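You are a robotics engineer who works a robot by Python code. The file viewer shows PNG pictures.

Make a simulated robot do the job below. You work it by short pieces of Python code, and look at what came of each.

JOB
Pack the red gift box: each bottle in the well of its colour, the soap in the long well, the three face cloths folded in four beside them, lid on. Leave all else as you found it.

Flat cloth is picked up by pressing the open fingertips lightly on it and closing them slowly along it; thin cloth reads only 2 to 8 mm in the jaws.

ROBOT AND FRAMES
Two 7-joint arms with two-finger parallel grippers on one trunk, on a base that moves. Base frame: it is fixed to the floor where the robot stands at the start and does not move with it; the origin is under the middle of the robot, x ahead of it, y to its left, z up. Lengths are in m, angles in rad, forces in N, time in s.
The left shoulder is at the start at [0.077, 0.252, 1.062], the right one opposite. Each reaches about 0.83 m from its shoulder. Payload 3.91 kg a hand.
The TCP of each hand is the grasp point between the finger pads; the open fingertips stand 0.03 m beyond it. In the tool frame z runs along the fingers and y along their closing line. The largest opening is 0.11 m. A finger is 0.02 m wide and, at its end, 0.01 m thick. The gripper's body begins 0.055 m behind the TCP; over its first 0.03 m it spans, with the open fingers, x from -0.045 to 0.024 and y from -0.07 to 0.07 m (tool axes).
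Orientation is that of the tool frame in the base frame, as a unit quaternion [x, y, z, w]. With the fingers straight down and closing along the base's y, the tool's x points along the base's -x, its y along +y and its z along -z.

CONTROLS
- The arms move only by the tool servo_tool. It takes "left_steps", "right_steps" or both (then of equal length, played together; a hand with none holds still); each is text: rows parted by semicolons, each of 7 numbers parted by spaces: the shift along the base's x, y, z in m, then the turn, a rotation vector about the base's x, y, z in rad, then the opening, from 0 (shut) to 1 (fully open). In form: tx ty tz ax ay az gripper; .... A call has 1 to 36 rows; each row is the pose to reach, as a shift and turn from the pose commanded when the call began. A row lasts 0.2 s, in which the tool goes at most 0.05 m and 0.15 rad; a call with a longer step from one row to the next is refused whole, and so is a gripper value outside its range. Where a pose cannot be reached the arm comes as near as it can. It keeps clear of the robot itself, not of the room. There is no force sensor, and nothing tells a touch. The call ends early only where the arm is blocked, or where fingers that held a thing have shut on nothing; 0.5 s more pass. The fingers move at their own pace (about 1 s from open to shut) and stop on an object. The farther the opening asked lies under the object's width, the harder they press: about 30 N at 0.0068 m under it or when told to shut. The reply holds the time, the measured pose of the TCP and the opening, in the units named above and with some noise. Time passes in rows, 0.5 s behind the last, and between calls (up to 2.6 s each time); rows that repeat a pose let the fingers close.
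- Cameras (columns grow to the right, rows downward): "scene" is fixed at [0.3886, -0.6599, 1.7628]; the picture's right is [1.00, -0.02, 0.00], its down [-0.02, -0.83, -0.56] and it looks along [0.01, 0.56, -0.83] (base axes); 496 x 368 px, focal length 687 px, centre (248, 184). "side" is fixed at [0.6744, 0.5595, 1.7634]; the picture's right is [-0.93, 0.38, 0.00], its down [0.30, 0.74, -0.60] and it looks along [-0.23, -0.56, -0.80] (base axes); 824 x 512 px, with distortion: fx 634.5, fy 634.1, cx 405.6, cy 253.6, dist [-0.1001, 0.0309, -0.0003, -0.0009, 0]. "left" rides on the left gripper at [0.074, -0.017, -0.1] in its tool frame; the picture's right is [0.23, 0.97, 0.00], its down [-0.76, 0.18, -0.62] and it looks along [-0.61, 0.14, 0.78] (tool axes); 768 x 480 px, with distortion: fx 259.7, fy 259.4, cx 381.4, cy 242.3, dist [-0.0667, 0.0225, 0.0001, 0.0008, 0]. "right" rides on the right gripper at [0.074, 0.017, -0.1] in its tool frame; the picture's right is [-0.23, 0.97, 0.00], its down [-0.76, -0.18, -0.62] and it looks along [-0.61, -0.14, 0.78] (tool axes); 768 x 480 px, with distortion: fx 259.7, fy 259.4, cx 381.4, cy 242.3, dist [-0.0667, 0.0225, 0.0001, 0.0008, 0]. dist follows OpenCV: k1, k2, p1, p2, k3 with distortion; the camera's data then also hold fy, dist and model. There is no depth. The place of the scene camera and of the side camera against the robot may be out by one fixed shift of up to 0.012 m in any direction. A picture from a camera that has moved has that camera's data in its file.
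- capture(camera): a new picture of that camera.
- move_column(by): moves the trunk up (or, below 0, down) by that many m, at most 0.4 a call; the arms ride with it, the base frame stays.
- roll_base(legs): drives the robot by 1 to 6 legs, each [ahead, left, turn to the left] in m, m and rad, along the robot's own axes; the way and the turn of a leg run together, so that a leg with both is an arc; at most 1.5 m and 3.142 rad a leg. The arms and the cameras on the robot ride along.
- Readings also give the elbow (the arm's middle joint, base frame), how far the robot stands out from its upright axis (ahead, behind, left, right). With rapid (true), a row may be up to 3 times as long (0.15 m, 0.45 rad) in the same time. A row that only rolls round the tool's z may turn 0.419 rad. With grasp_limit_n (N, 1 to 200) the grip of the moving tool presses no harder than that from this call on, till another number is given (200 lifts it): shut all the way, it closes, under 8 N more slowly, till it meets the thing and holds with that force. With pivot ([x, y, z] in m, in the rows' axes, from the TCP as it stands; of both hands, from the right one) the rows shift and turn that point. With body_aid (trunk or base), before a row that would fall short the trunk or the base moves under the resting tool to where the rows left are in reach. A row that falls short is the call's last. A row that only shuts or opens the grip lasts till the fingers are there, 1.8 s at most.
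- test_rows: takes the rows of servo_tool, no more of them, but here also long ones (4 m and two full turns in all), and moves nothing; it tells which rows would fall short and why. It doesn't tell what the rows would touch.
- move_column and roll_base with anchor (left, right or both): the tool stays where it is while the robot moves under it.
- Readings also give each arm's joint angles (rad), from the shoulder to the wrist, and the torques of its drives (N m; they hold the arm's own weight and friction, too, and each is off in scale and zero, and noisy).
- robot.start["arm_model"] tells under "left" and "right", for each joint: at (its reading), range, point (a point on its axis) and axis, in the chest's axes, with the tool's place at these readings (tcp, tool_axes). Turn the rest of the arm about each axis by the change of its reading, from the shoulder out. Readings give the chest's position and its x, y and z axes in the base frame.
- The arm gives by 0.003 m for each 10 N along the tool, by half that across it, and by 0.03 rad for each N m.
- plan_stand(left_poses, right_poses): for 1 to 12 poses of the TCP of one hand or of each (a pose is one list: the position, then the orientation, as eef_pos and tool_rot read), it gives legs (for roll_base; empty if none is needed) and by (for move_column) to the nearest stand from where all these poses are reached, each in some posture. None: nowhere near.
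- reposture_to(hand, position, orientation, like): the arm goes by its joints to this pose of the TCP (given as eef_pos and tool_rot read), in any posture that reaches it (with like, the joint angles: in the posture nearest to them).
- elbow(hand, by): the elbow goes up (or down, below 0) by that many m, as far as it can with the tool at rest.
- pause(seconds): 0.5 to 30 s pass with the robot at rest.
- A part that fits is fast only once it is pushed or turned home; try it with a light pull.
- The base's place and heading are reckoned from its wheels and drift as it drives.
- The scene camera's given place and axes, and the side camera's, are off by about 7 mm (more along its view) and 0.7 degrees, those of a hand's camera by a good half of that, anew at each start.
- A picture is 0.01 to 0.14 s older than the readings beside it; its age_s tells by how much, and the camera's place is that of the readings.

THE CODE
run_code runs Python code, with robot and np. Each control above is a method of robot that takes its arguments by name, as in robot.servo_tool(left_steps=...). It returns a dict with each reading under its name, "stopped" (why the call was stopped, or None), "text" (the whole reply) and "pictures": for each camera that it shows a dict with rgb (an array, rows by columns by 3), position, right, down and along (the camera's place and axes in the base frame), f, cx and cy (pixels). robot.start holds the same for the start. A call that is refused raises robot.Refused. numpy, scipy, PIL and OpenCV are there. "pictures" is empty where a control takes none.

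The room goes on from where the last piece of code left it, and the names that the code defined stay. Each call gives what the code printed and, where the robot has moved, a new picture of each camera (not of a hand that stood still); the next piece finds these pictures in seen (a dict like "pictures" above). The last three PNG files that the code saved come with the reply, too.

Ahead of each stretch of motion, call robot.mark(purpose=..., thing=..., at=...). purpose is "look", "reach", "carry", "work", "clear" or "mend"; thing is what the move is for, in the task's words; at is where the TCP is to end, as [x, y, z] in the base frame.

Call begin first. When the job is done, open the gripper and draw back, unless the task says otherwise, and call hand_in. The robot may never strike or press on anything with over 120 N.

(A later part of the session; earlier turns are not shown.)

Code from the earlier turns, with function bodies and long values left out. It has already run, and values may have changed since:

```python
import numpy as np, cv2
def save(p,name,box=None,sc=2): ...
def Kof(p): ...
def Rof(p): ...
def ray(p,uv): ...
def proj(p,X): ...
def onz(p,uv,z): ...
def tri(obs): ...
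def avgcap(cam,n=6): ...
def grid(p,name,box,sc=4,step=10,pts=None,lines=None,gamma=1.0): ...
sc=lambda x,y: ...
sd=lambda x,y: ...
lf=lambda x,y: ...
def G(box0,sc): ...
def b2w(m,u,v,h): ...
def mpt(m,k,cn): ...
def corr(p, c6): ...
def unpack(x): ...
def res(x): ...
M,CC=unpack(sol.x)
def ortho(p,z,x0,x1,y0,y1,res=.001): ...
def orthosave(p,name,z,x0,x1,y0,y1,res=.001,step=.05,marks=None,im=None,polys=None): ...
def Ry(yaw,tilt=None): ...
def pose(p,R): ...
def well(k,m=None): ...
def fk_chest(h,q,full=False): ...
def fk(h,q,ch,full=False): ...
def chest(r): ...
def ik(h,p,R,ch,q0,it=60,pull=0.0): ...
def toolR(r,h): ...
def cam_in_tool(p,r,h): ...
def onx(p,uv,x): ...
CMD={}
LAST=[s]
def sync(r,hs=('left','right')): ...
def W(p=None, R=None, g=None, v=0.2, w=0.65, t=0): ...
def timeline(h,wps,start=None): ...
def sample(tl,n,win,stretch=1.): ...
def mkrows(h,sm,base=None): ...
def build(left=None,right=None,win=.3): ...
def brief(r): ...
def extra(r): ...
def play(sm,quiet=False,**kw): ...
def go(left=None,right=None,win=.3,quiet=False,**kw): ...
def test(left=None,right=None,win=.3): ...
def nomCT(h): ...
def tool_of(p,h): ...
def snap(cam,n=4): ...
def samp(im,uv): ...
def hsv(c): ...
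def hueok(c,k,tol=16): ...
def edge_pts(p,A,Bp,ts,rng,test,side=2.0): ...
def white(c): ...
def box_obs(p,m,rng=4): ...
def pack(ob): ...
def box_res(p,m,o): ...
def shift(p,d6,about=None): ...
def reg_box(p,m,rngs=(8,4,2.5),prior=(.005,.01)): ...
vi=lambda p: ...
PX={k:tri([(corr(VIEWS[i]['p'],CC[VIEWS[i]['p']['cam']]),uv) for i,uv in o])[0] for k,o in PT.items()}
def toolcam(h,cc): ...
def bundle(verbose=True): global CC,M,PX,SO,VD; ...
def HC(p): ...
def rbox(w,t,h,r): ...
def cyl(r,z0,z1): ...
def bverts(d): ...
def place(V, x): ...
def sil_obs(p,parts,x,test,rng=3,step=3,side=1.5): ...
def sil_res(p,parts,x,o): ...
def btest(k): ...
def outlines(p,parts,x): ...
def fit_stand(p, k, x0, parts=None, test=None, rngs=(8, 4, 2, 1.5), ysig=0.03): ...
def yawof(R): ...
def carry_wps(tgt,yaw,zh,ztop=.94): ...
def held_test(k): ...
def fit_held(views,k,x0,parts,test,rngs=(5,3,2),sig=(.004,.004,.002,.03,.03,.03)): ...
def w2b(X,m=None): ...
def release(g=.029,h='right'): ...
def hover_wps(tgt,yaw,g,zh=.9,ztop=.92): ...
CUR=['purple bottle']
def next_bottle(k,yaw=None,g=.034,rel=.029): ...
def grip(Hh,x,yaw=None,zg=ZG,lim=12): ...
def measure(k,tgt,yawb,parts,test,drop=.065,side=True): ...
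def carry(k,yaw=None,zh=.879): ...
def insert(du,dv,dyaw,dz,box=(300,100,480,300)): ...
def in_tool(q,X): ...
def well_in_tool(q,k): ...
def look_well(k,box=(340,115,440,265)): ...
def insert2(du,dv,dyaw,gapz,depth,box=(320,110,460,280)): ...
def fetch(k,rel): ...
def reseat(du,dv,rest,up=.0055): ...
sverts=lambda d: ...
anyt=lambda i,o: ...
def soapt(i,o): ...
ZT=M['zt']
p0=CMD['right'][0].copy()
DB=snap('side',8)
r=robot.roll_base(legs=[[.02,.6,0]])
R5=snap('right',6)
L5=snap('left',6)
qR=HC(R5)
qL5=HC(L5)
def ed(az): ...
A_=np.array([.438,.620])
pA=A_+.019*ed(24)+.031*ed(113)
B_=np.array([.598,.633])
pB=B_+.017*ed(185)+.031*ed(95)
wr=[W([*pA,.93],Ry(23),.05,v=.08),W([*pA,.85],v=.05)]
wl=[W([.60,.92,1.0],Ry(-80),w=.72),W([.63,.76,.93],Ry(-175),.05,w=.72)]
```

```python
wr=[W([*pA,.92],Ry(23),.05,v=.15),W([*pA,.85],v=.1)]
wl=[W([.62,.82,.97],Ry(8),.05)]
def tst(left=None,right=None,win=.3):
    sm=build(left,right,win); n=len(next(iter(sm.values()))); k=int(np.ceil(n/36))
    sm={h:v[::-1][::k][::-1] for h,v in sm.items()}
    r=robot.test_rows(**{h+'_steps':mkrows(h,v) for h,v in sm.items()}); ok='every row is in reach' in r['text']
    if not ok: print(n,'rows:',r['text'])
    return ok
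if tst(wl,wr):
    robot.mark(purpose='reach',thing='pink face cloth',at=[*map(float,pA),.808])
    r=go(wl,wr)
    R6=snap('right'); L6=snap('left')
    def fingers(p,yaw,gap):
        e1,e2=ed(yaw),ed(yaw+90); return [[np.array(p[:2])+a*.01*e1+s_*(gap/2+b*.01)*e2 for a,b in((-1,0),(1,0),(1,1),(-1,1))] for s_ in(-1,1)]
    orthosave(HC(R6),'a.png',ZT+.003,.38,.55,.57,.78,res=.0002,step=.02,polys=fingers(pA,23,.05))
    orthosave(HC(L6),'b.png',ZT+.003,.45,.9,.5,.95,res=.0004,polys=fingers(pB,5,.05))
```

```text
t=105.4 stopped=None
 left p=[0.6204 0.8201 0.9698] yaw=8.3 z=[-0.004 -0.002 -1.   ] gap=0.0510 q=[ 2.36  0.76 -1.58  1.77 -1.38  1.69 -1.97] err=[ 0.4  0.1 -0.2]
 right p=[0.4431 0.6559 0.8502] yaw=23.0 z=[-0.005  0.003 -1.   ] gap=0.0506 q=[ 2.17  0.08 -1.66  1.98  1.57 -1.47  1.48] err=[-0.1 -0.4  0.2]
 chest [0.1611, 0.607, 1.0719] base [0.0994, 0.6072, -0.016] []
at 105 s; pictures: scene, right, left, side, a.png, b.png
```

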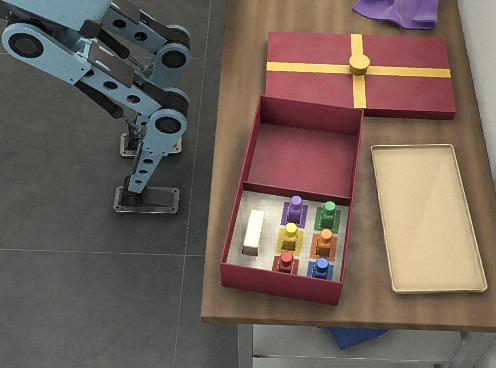

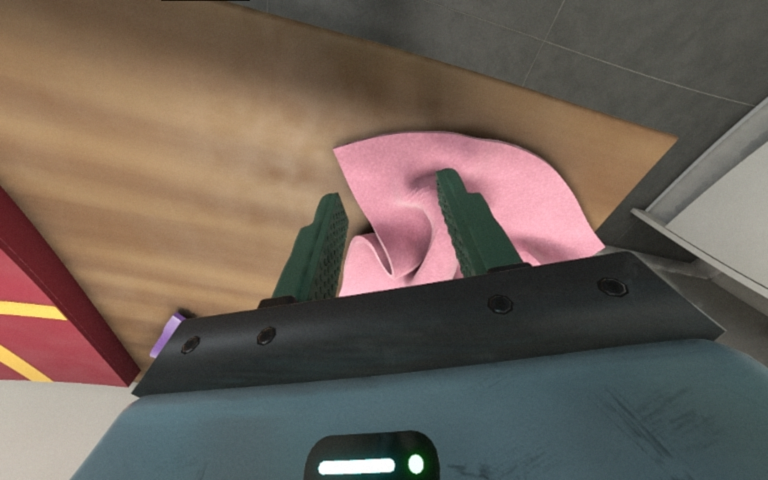

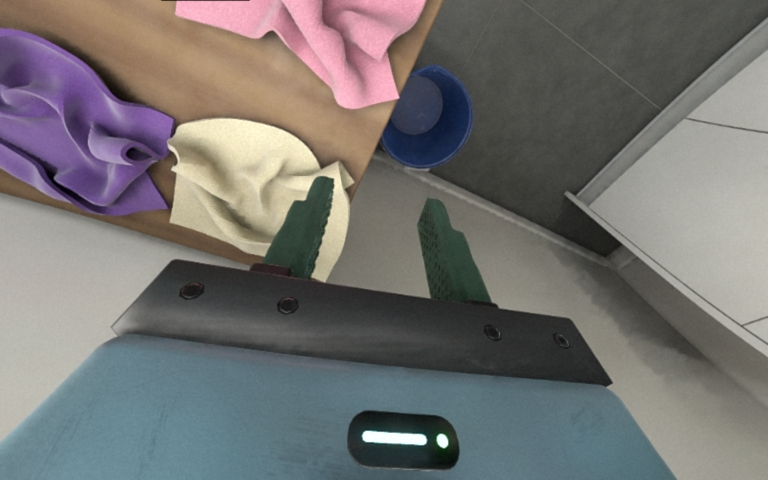

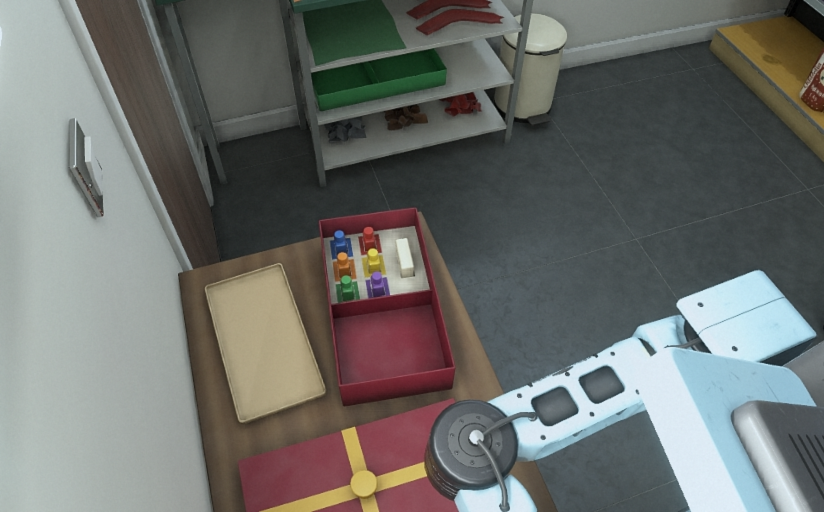

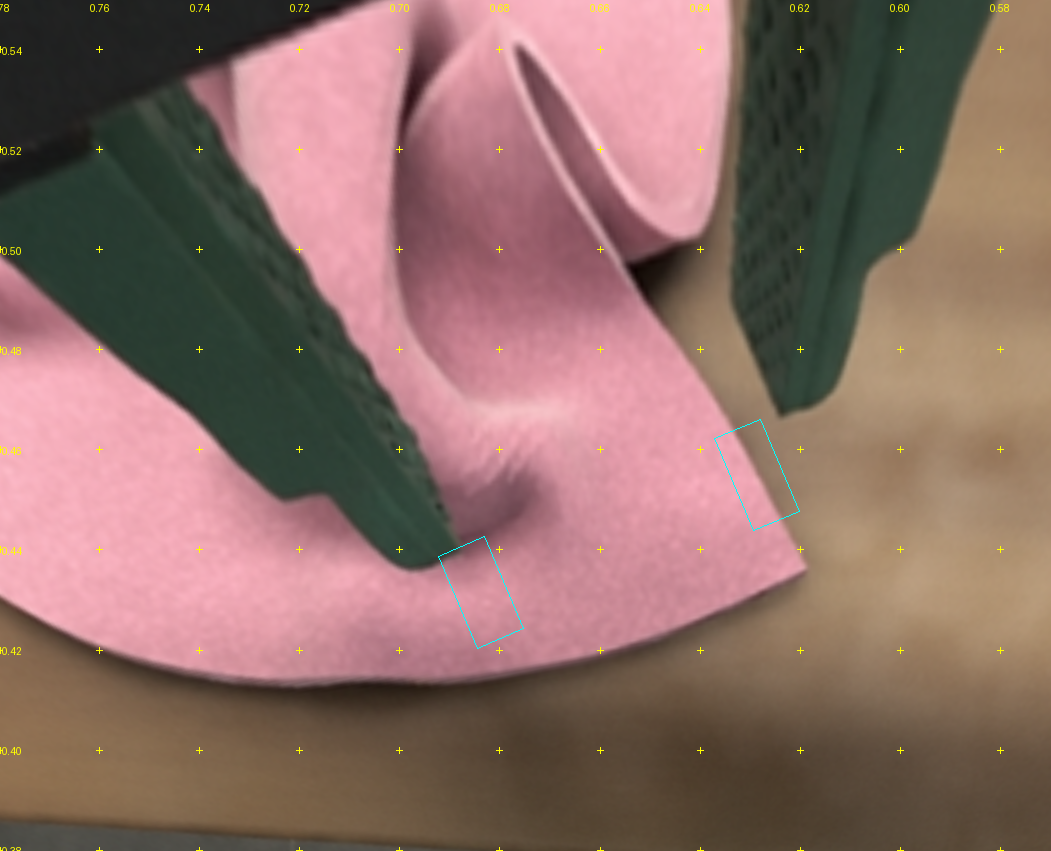

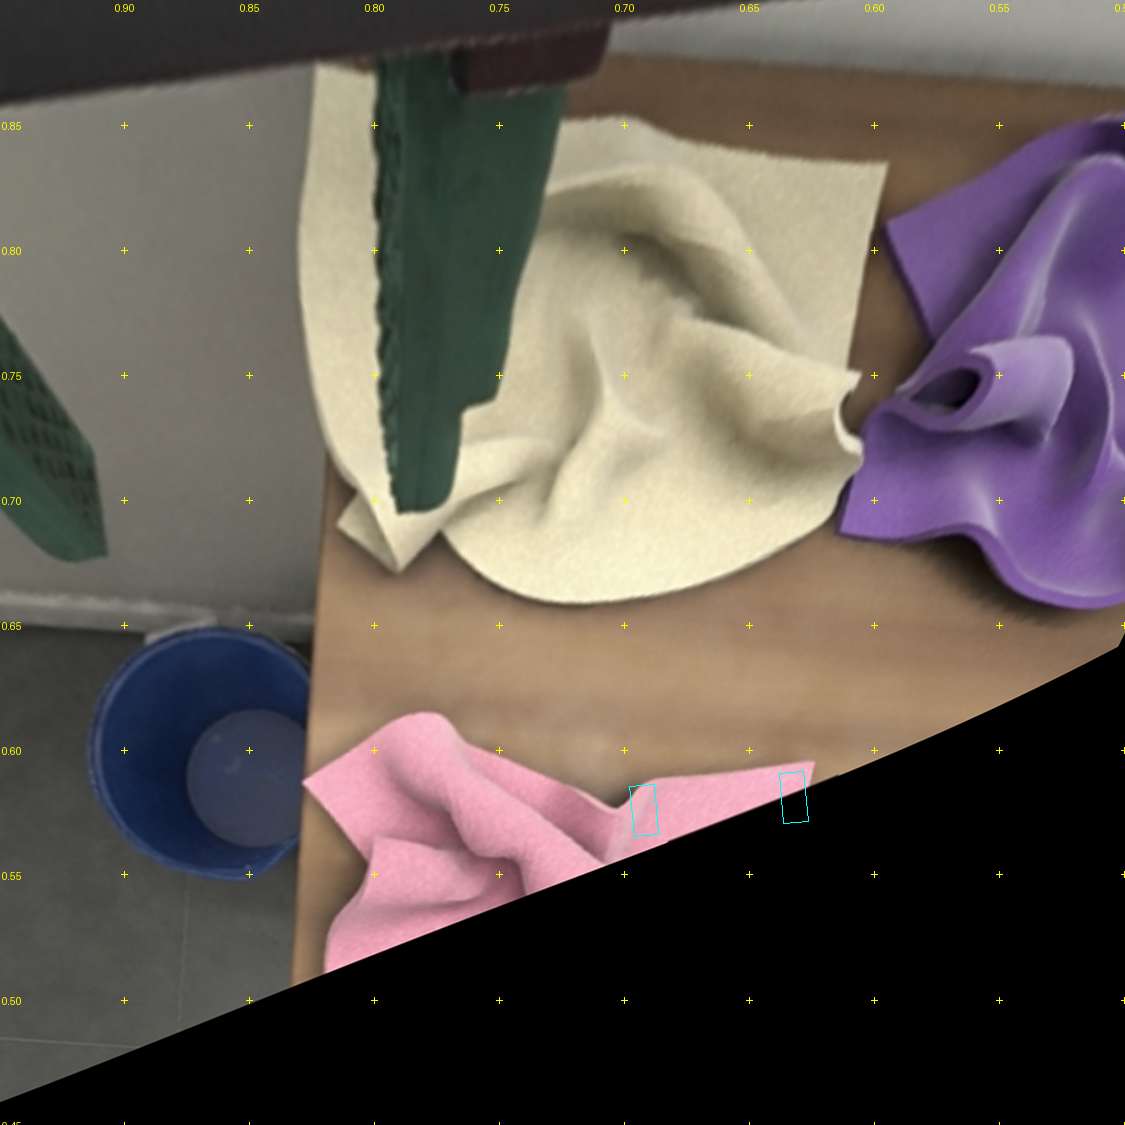

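```python
pA=np.array([.4365,.6188])+.017*ed(29)+.033*ed(116); print(pA)
tq0=np.array(LAST[0]['right_joint torques'])
r=go(right=[W([*pA,.82],Ry(27),v=.08),W([*pA,.8055],v=.03)],win=.2)
print(np.array(r['right_joint torques'])-tq0)
R7=snap('right'); grid(R7,'a.png',(280,120,500,300),5)
```

```text
[0.4369 0.6567]
t=106.9 stopped=None
 left p=[0.62   0.8199 0.97  ] yaw=8.3 z=[-0.004 -0.002 -1.   ] gap=0.0510 q=[ 2.36  0.76 -1.58  1.77 -1.38  1.69 -1.97] err=[ 0.  -0.1 -0. ]
 right p=[0.4372 0.6567 0.8089] yaw=27.1 z=[-0.002  0.008 -1.   ] gap=0.0506 q=[ 2.1   0.07 -1.74  1.97  1.47 -1.43  1.43] err=[ 0.3 -0.   3.4]
 chest [0.1607, 0.6067, 1.072] base [0.0994, 0.6071, -0.016] []
[-1.9  -0.86 -4.9   0.12  0.12  0.16 -0.09]
at 107 s; pictures: scene, right, side, a.png
```

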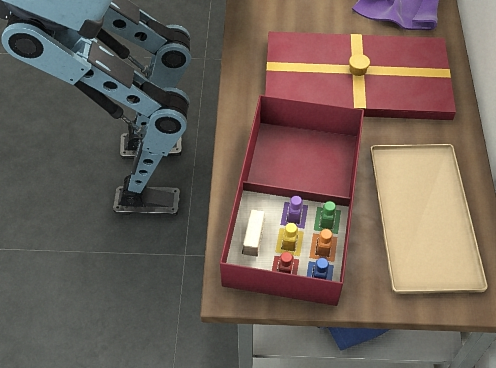

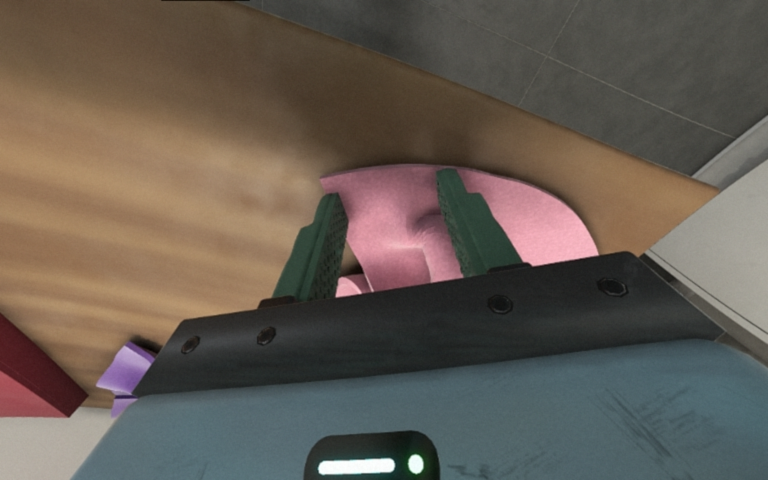

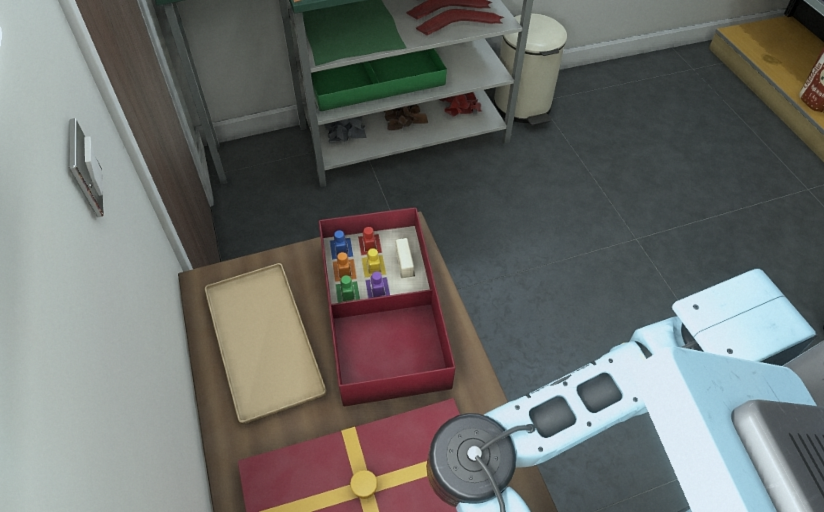

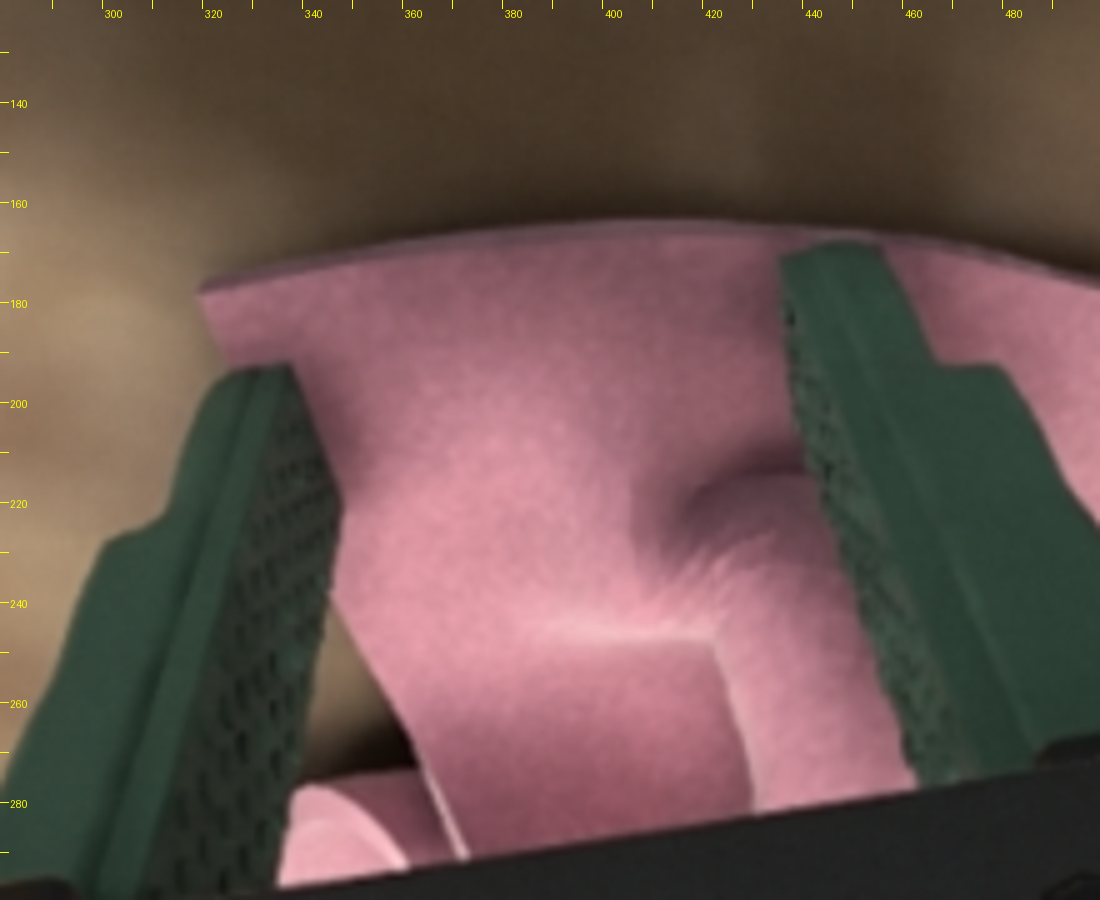

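```python
robot.mark(purpose='work',thing='pink face cloth',at=[*map(float,pA),.808])
r=go(right=[W([*pA,.807],g=.04,t=.3),W(g=0,t=1.1)],win=0)
R8=snap('right'); grid(R8,'a.png',(280,120,500,300),5)
```

```text
t=113.9 stopped=None
 left p=[0.62   0.8202 0.9699] yaw=8.3 z=[-0.004 -0.002 -1.   ] gap=0.0510 q=[ 2.36  0.76 -1.58  1.77 -1.38  1.69 -1.97] err=[ 0.   0.2 -0.1]
 right p=[0.4369 0.6574 0.8095] yaw=26.9 z=[ 0.001  0.004 -1.   ] gap=0.0082 q=[ 2.1   0.06 -1.73  1.97  1.47 -1.43  1.44] err=[-0.   0.7  2.5]
 chest [0.1608, 0.6071, 1.0719] base [0.0994, 0.6072, -0.016] []
at 114 s; pictures: scene, right, side, a.png
```

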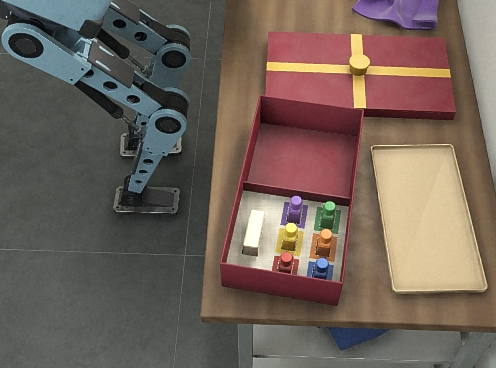

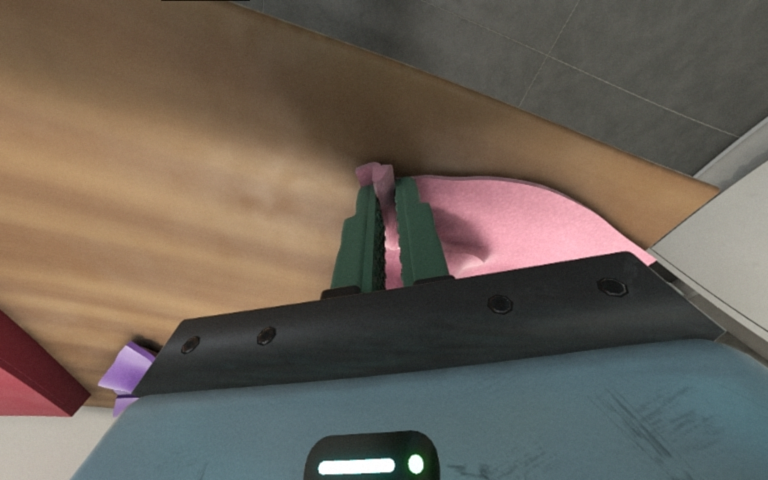

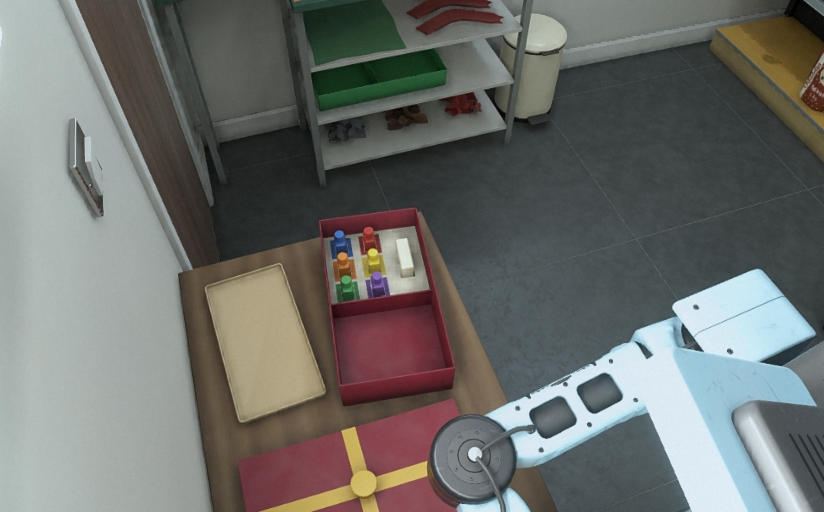

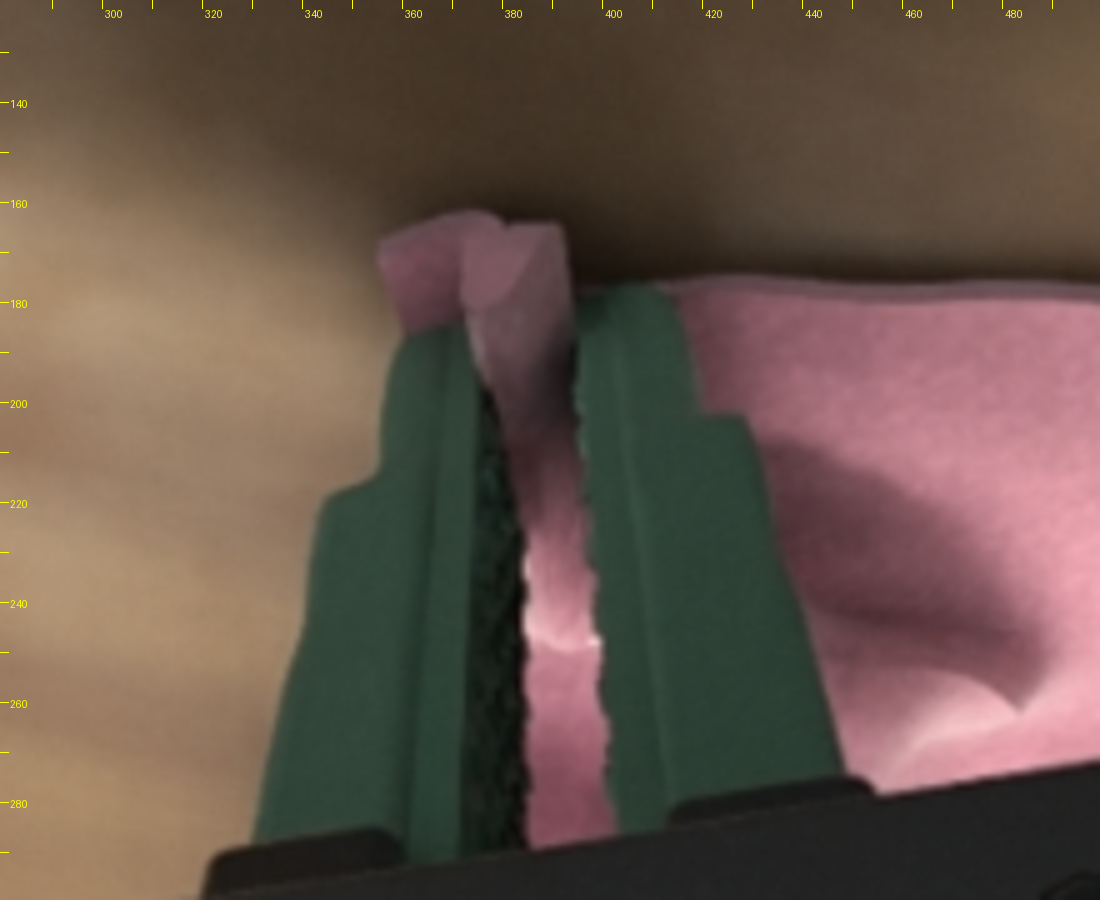

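```python
wr=[W([*pA,.825],v=.08),W([.435,.575,.84],Ry(35),v=.1)]
wl=[W([.60,.70,.92],Ry(5),v=.13),W([.59,.665,.875],v=.1)]
if tst(wl,wr):
    robot.mark(purpose='reach',thing='pink face cloth',at=[*map(float,pB),.808])
    r=go(wl,wr)
    R9=snap('right'); L9=snap('left')
    orthosave(HC(L9),'a.png',ZT+.003,.5,.7,.53,.8,res=.00025,step=.02,polys=fingers(pB,5,.05))
    orthosave(HC(R9),'b.png',ZT+.003,.35,.7,.5,.9,res=.0004)
```

```text
t=116.3 stopped=None
 left p=[0.5899 0.6647 0.8746] yaw=5.0 z=[-0.002  0.004 -1.   ] gap=0.0510 q=[ 2.21  0.4  -1.65  1.76 -1.51  1.51 -1.68] err=[-0.1 -0.3 -0.4]
 right p=[0.4348 0.5747 0.84  ] yaw=34.8 z=[ 0.002  0.001 -1.   ] gap=0.0070 q=[ 2.16  0.32 -1.7   2.21  1.52 -1.45  1.28] err=[-0.2 -0.3  0. ]
 chest [0.1612, 0.6069, 1.0721] base [0.0994, 0.6072, -0.016] []
at 116 s; pictures: scene, right, left, side, a.png, b.png
```

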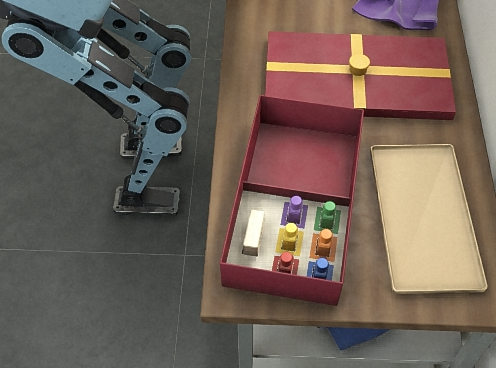

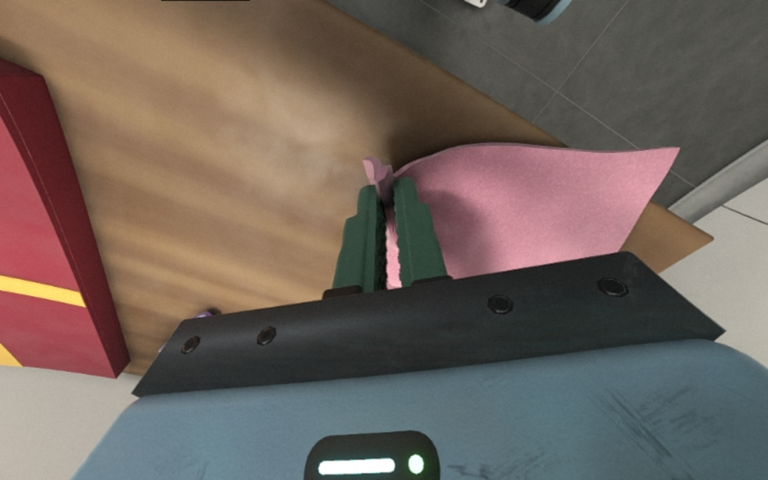

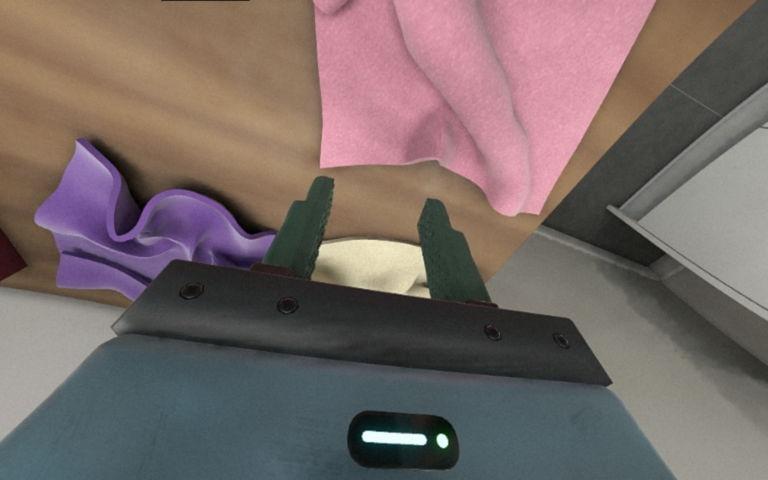

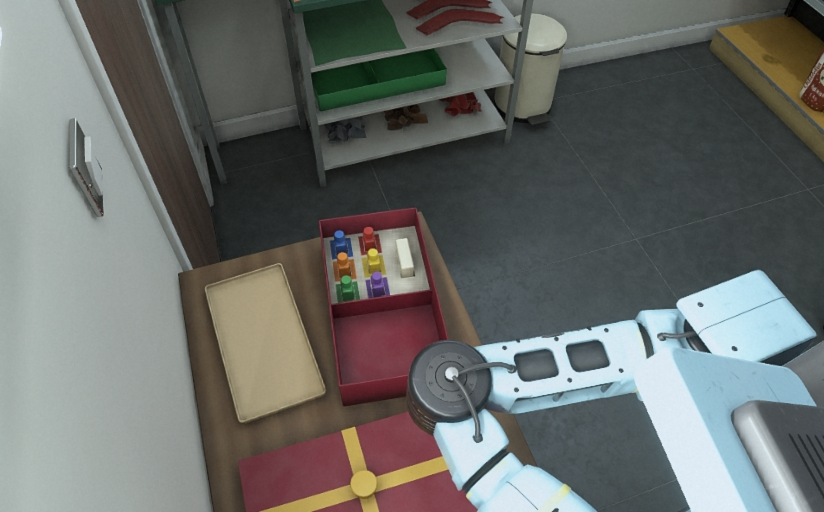

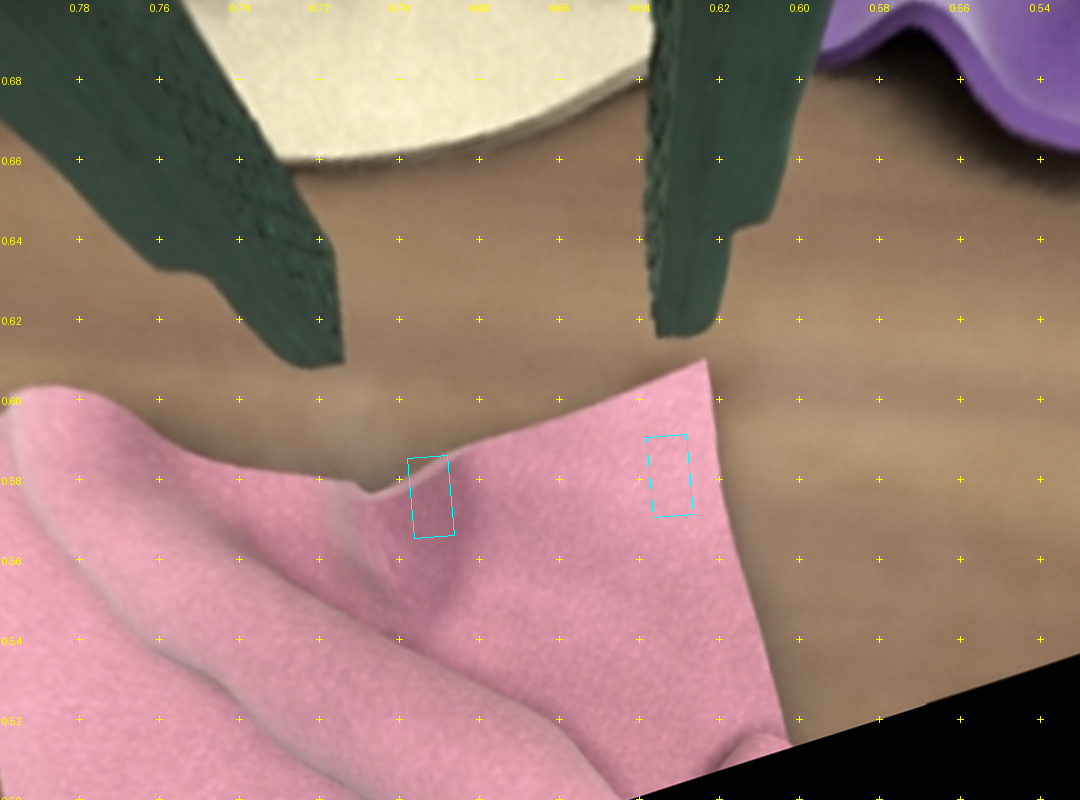

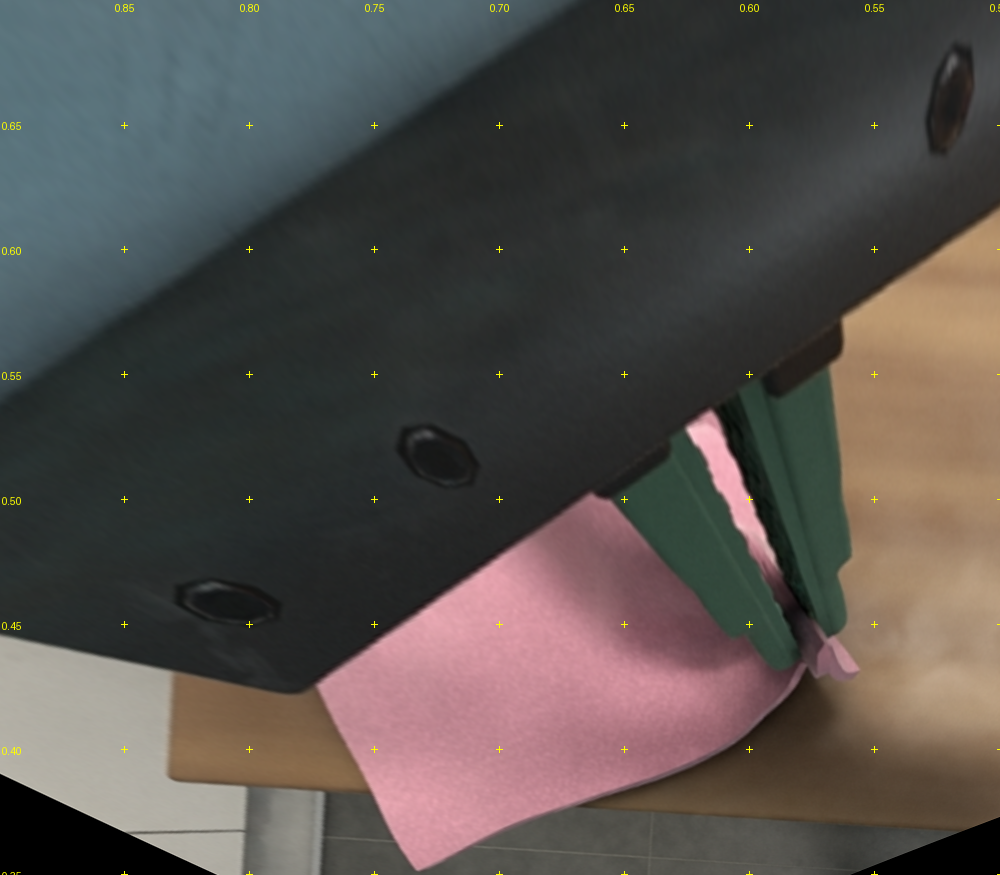

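```python
def pinch(h,p,yaw,zc=.8065,gap=.05,zlow=.80,R=None,close=True):
    R=Ry(yaw) if R is None else R
    z0=CMD[h][0][2]
    r=go(**{h:[W([*p,max(zc+.018,min(z0-.005,zc+.04))],R,gap,v=.1),W([*p,zc+.01],v=.08),W([*p,zc],v=.035)]},win=.2,quiet=True)
    e=r[h+'_eef_pos'][2]-zc; print(h,'press mm',round(e*1000,1))
    while e<.0012 and zc>zlow:
        zc-=.0025; r=go(**{h:[W([*p,zc],t=.15)]},win=0,quiet=True); e=r[h+'_eef_pos'][2]-zc; print(h,'press mm',round(e*1000,1))
    zc2=r[h+'_eef_pos'][2]-.002
    grid(snap(h),'a.png',(280,120,500,300),4)
    if not close: return r
    robot.mark(purpose='work',thing=CUR[0],at=[*map(float,p),float(zc2)])
    r=play({h:[(np.r_[p,zc2],R,g/.11) for g in(gap*.55,0)]})
    grid(snap(h),'b.png',(280,120,500,300),4)
    return r
CUR[0]='pink face cloth'
pB=np.array([.610,.623])+.018*ed(193)+.033*ed(105)
r=pinch('left',pB,14)
```

```text
left press mm 9.1
t=119.5 stopped=None
 left p=[0.5841 0.6504 0.8164] yaw=14.1 z=[ 0.002 -0.004 -1.   ] gap=0.0044 q=[ 2.12  0.36 -1.72  1.75 -1.61  1.41 -1.49] err=[ 0.2 -0.4  2.8]
 right p=[0.4343 0.575  0.8402] yaw=34.8 z=[ 0.002  0.001 -1.   ] gap=0.0070 q=[ 2.16  0.32 -1.7   2.21  1.52 -1.45  1.28] err=[-0.7  0.   0.2]
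 chest [0.1609, 0.6069, 1.0727] base [0.0994, 0.6072, -0.016] []
at 120 s; pictures: scene, left, side, a.png, b.png
```

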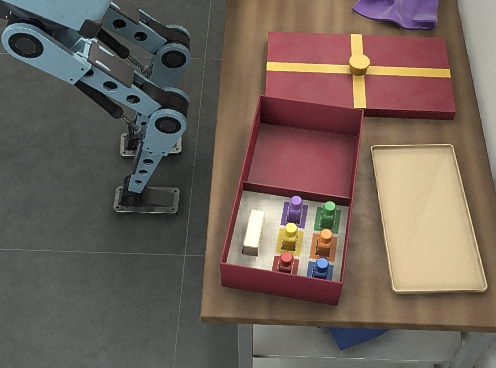

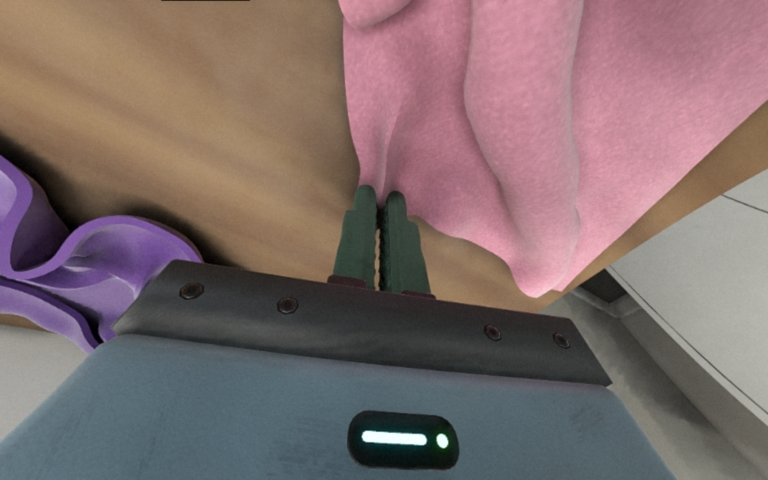

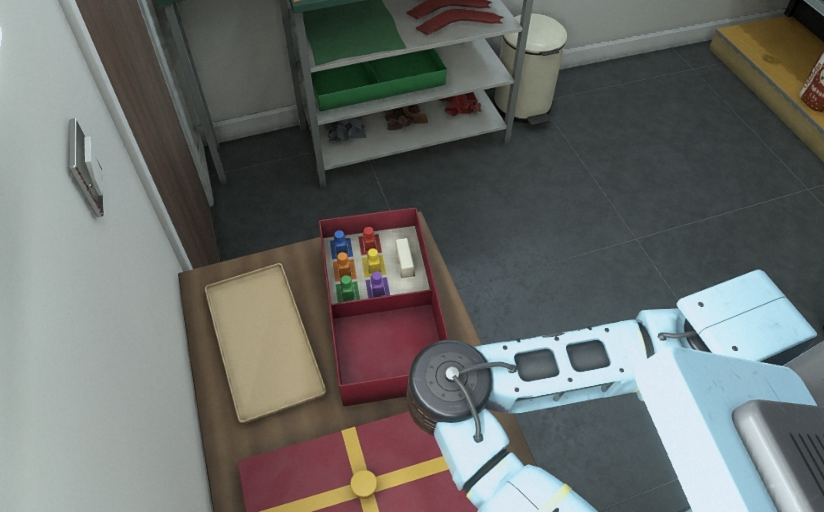

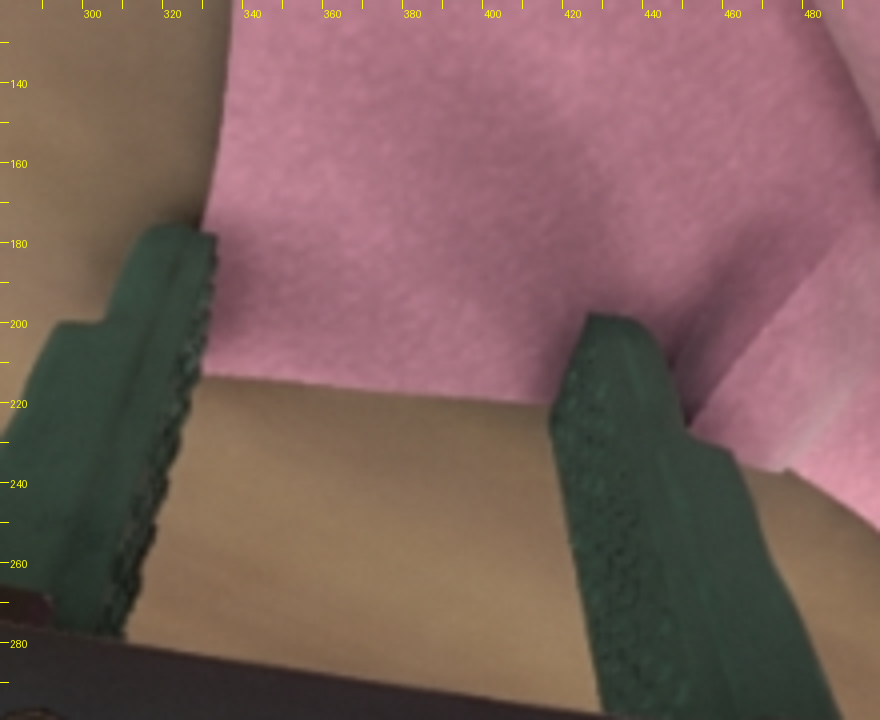

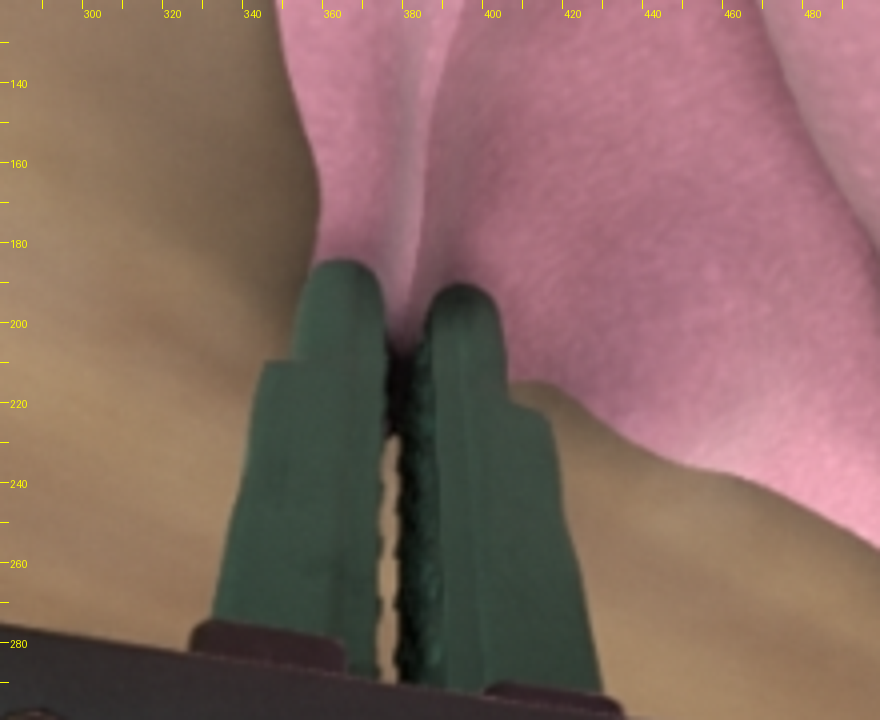

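```python
DZL=.007
def pair_wps(c1,th1,sep1,z1,n=4,yl=None,yr=None,v=.16,zfirst=.03):
    pr,Rr_,_=CMD['right']; pl,Rl_,_=CMD['left']; c0=(pr+pl)[:2]/2; d=(pl-pr)[:2]; th0=np.degrees(np.arctan2(d[1],d[0])); s0=np.linalg.norm(d)
    yl0,yr0=yawof(Rl_),yawof(Rr_); yl=th1 if yl is None else yl; yr=th1 if yr is None else yr
    yl0=yl+((yl0-yl+180)%360-180); yr0=yr+((yr0-yr+180)%360-180)
    T=max(abs(z1-pl[2])/v,np.radians(max(abs(yl-yl0),abs(yr-yr0)))/.6,(np.linalg.norm(np.array(c1)-c0)+s0*np.radians(abs(th1-th0))/2)/v)*1.15
    wl,wr=[],[]
    if zfirst: wl=[W(pl+[0,0,zfirst],t=.35)]; wr=[W(pr+[0,0,zfirst*.5],t=.35)]; pl=pl+[0,0,zfirst]; pr=pr+[0,0,zfirst*.5]
    for f in np.linspace(0,1,n+1)[1:]:
        c=c0+(np.array(c1)-c0)*f; e=ed(th0+(th1-th0)*f)*(s0+(sep1-s0)*f)/2
        wl.append(W([*(c+e),pl[2]+(z1+DZL-pl[2])*f],Ry(yl0+(yl-yl0)*f),t=T/n,v=.24,w=.72)); wr.append(W([*(c-e),pr[2]+(z1-pr[2])*f],Ry(yr0+(yr-yr0)*f),t=T/n,v=.24,w=.72))
    return wl,wr
wl,wr=pair_wps([.585,.605],90,.21,1.055)
if tst(wl,wr):
    robot.mark(purpose='work',thing='pink face cloth',at=[.585,.5,1.055])
    r=go(wl,wr)
    R10=snap('right'); L10=snap('left')
    grid(R10,'a.png',(230,60,560,300),4); grid(L10,'b.png',(230,0,560,300),4)
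```

```text
t=123.1 stopped=None
 left p=[0.5849 0.7104 1.062 ] yaw=89.9 z=[-0.    -0.003 -1.   ] gap=0.0044 q=[ 2.56  0.49 -1.56  1.69 -1.17  1.74 -0.33] err=[-0.1  0.4  0. ]
 right p=[0.5849 0.4999 1.0548] yaw=90.2 z=[ 0.004  0.001 -1.   ] gap=0.0067 q=[ 2.47  0.48 -1.45  1.69  1.9  -1.79 -0.32] err=[-0.1 -0.1 -0.2]
 chest [0.1612, 0.607, 1.0726] base [0.0994, 0.6072, -0.016] []
at 126 s; pictures: scene, right, left, side, a.png, b.png
```

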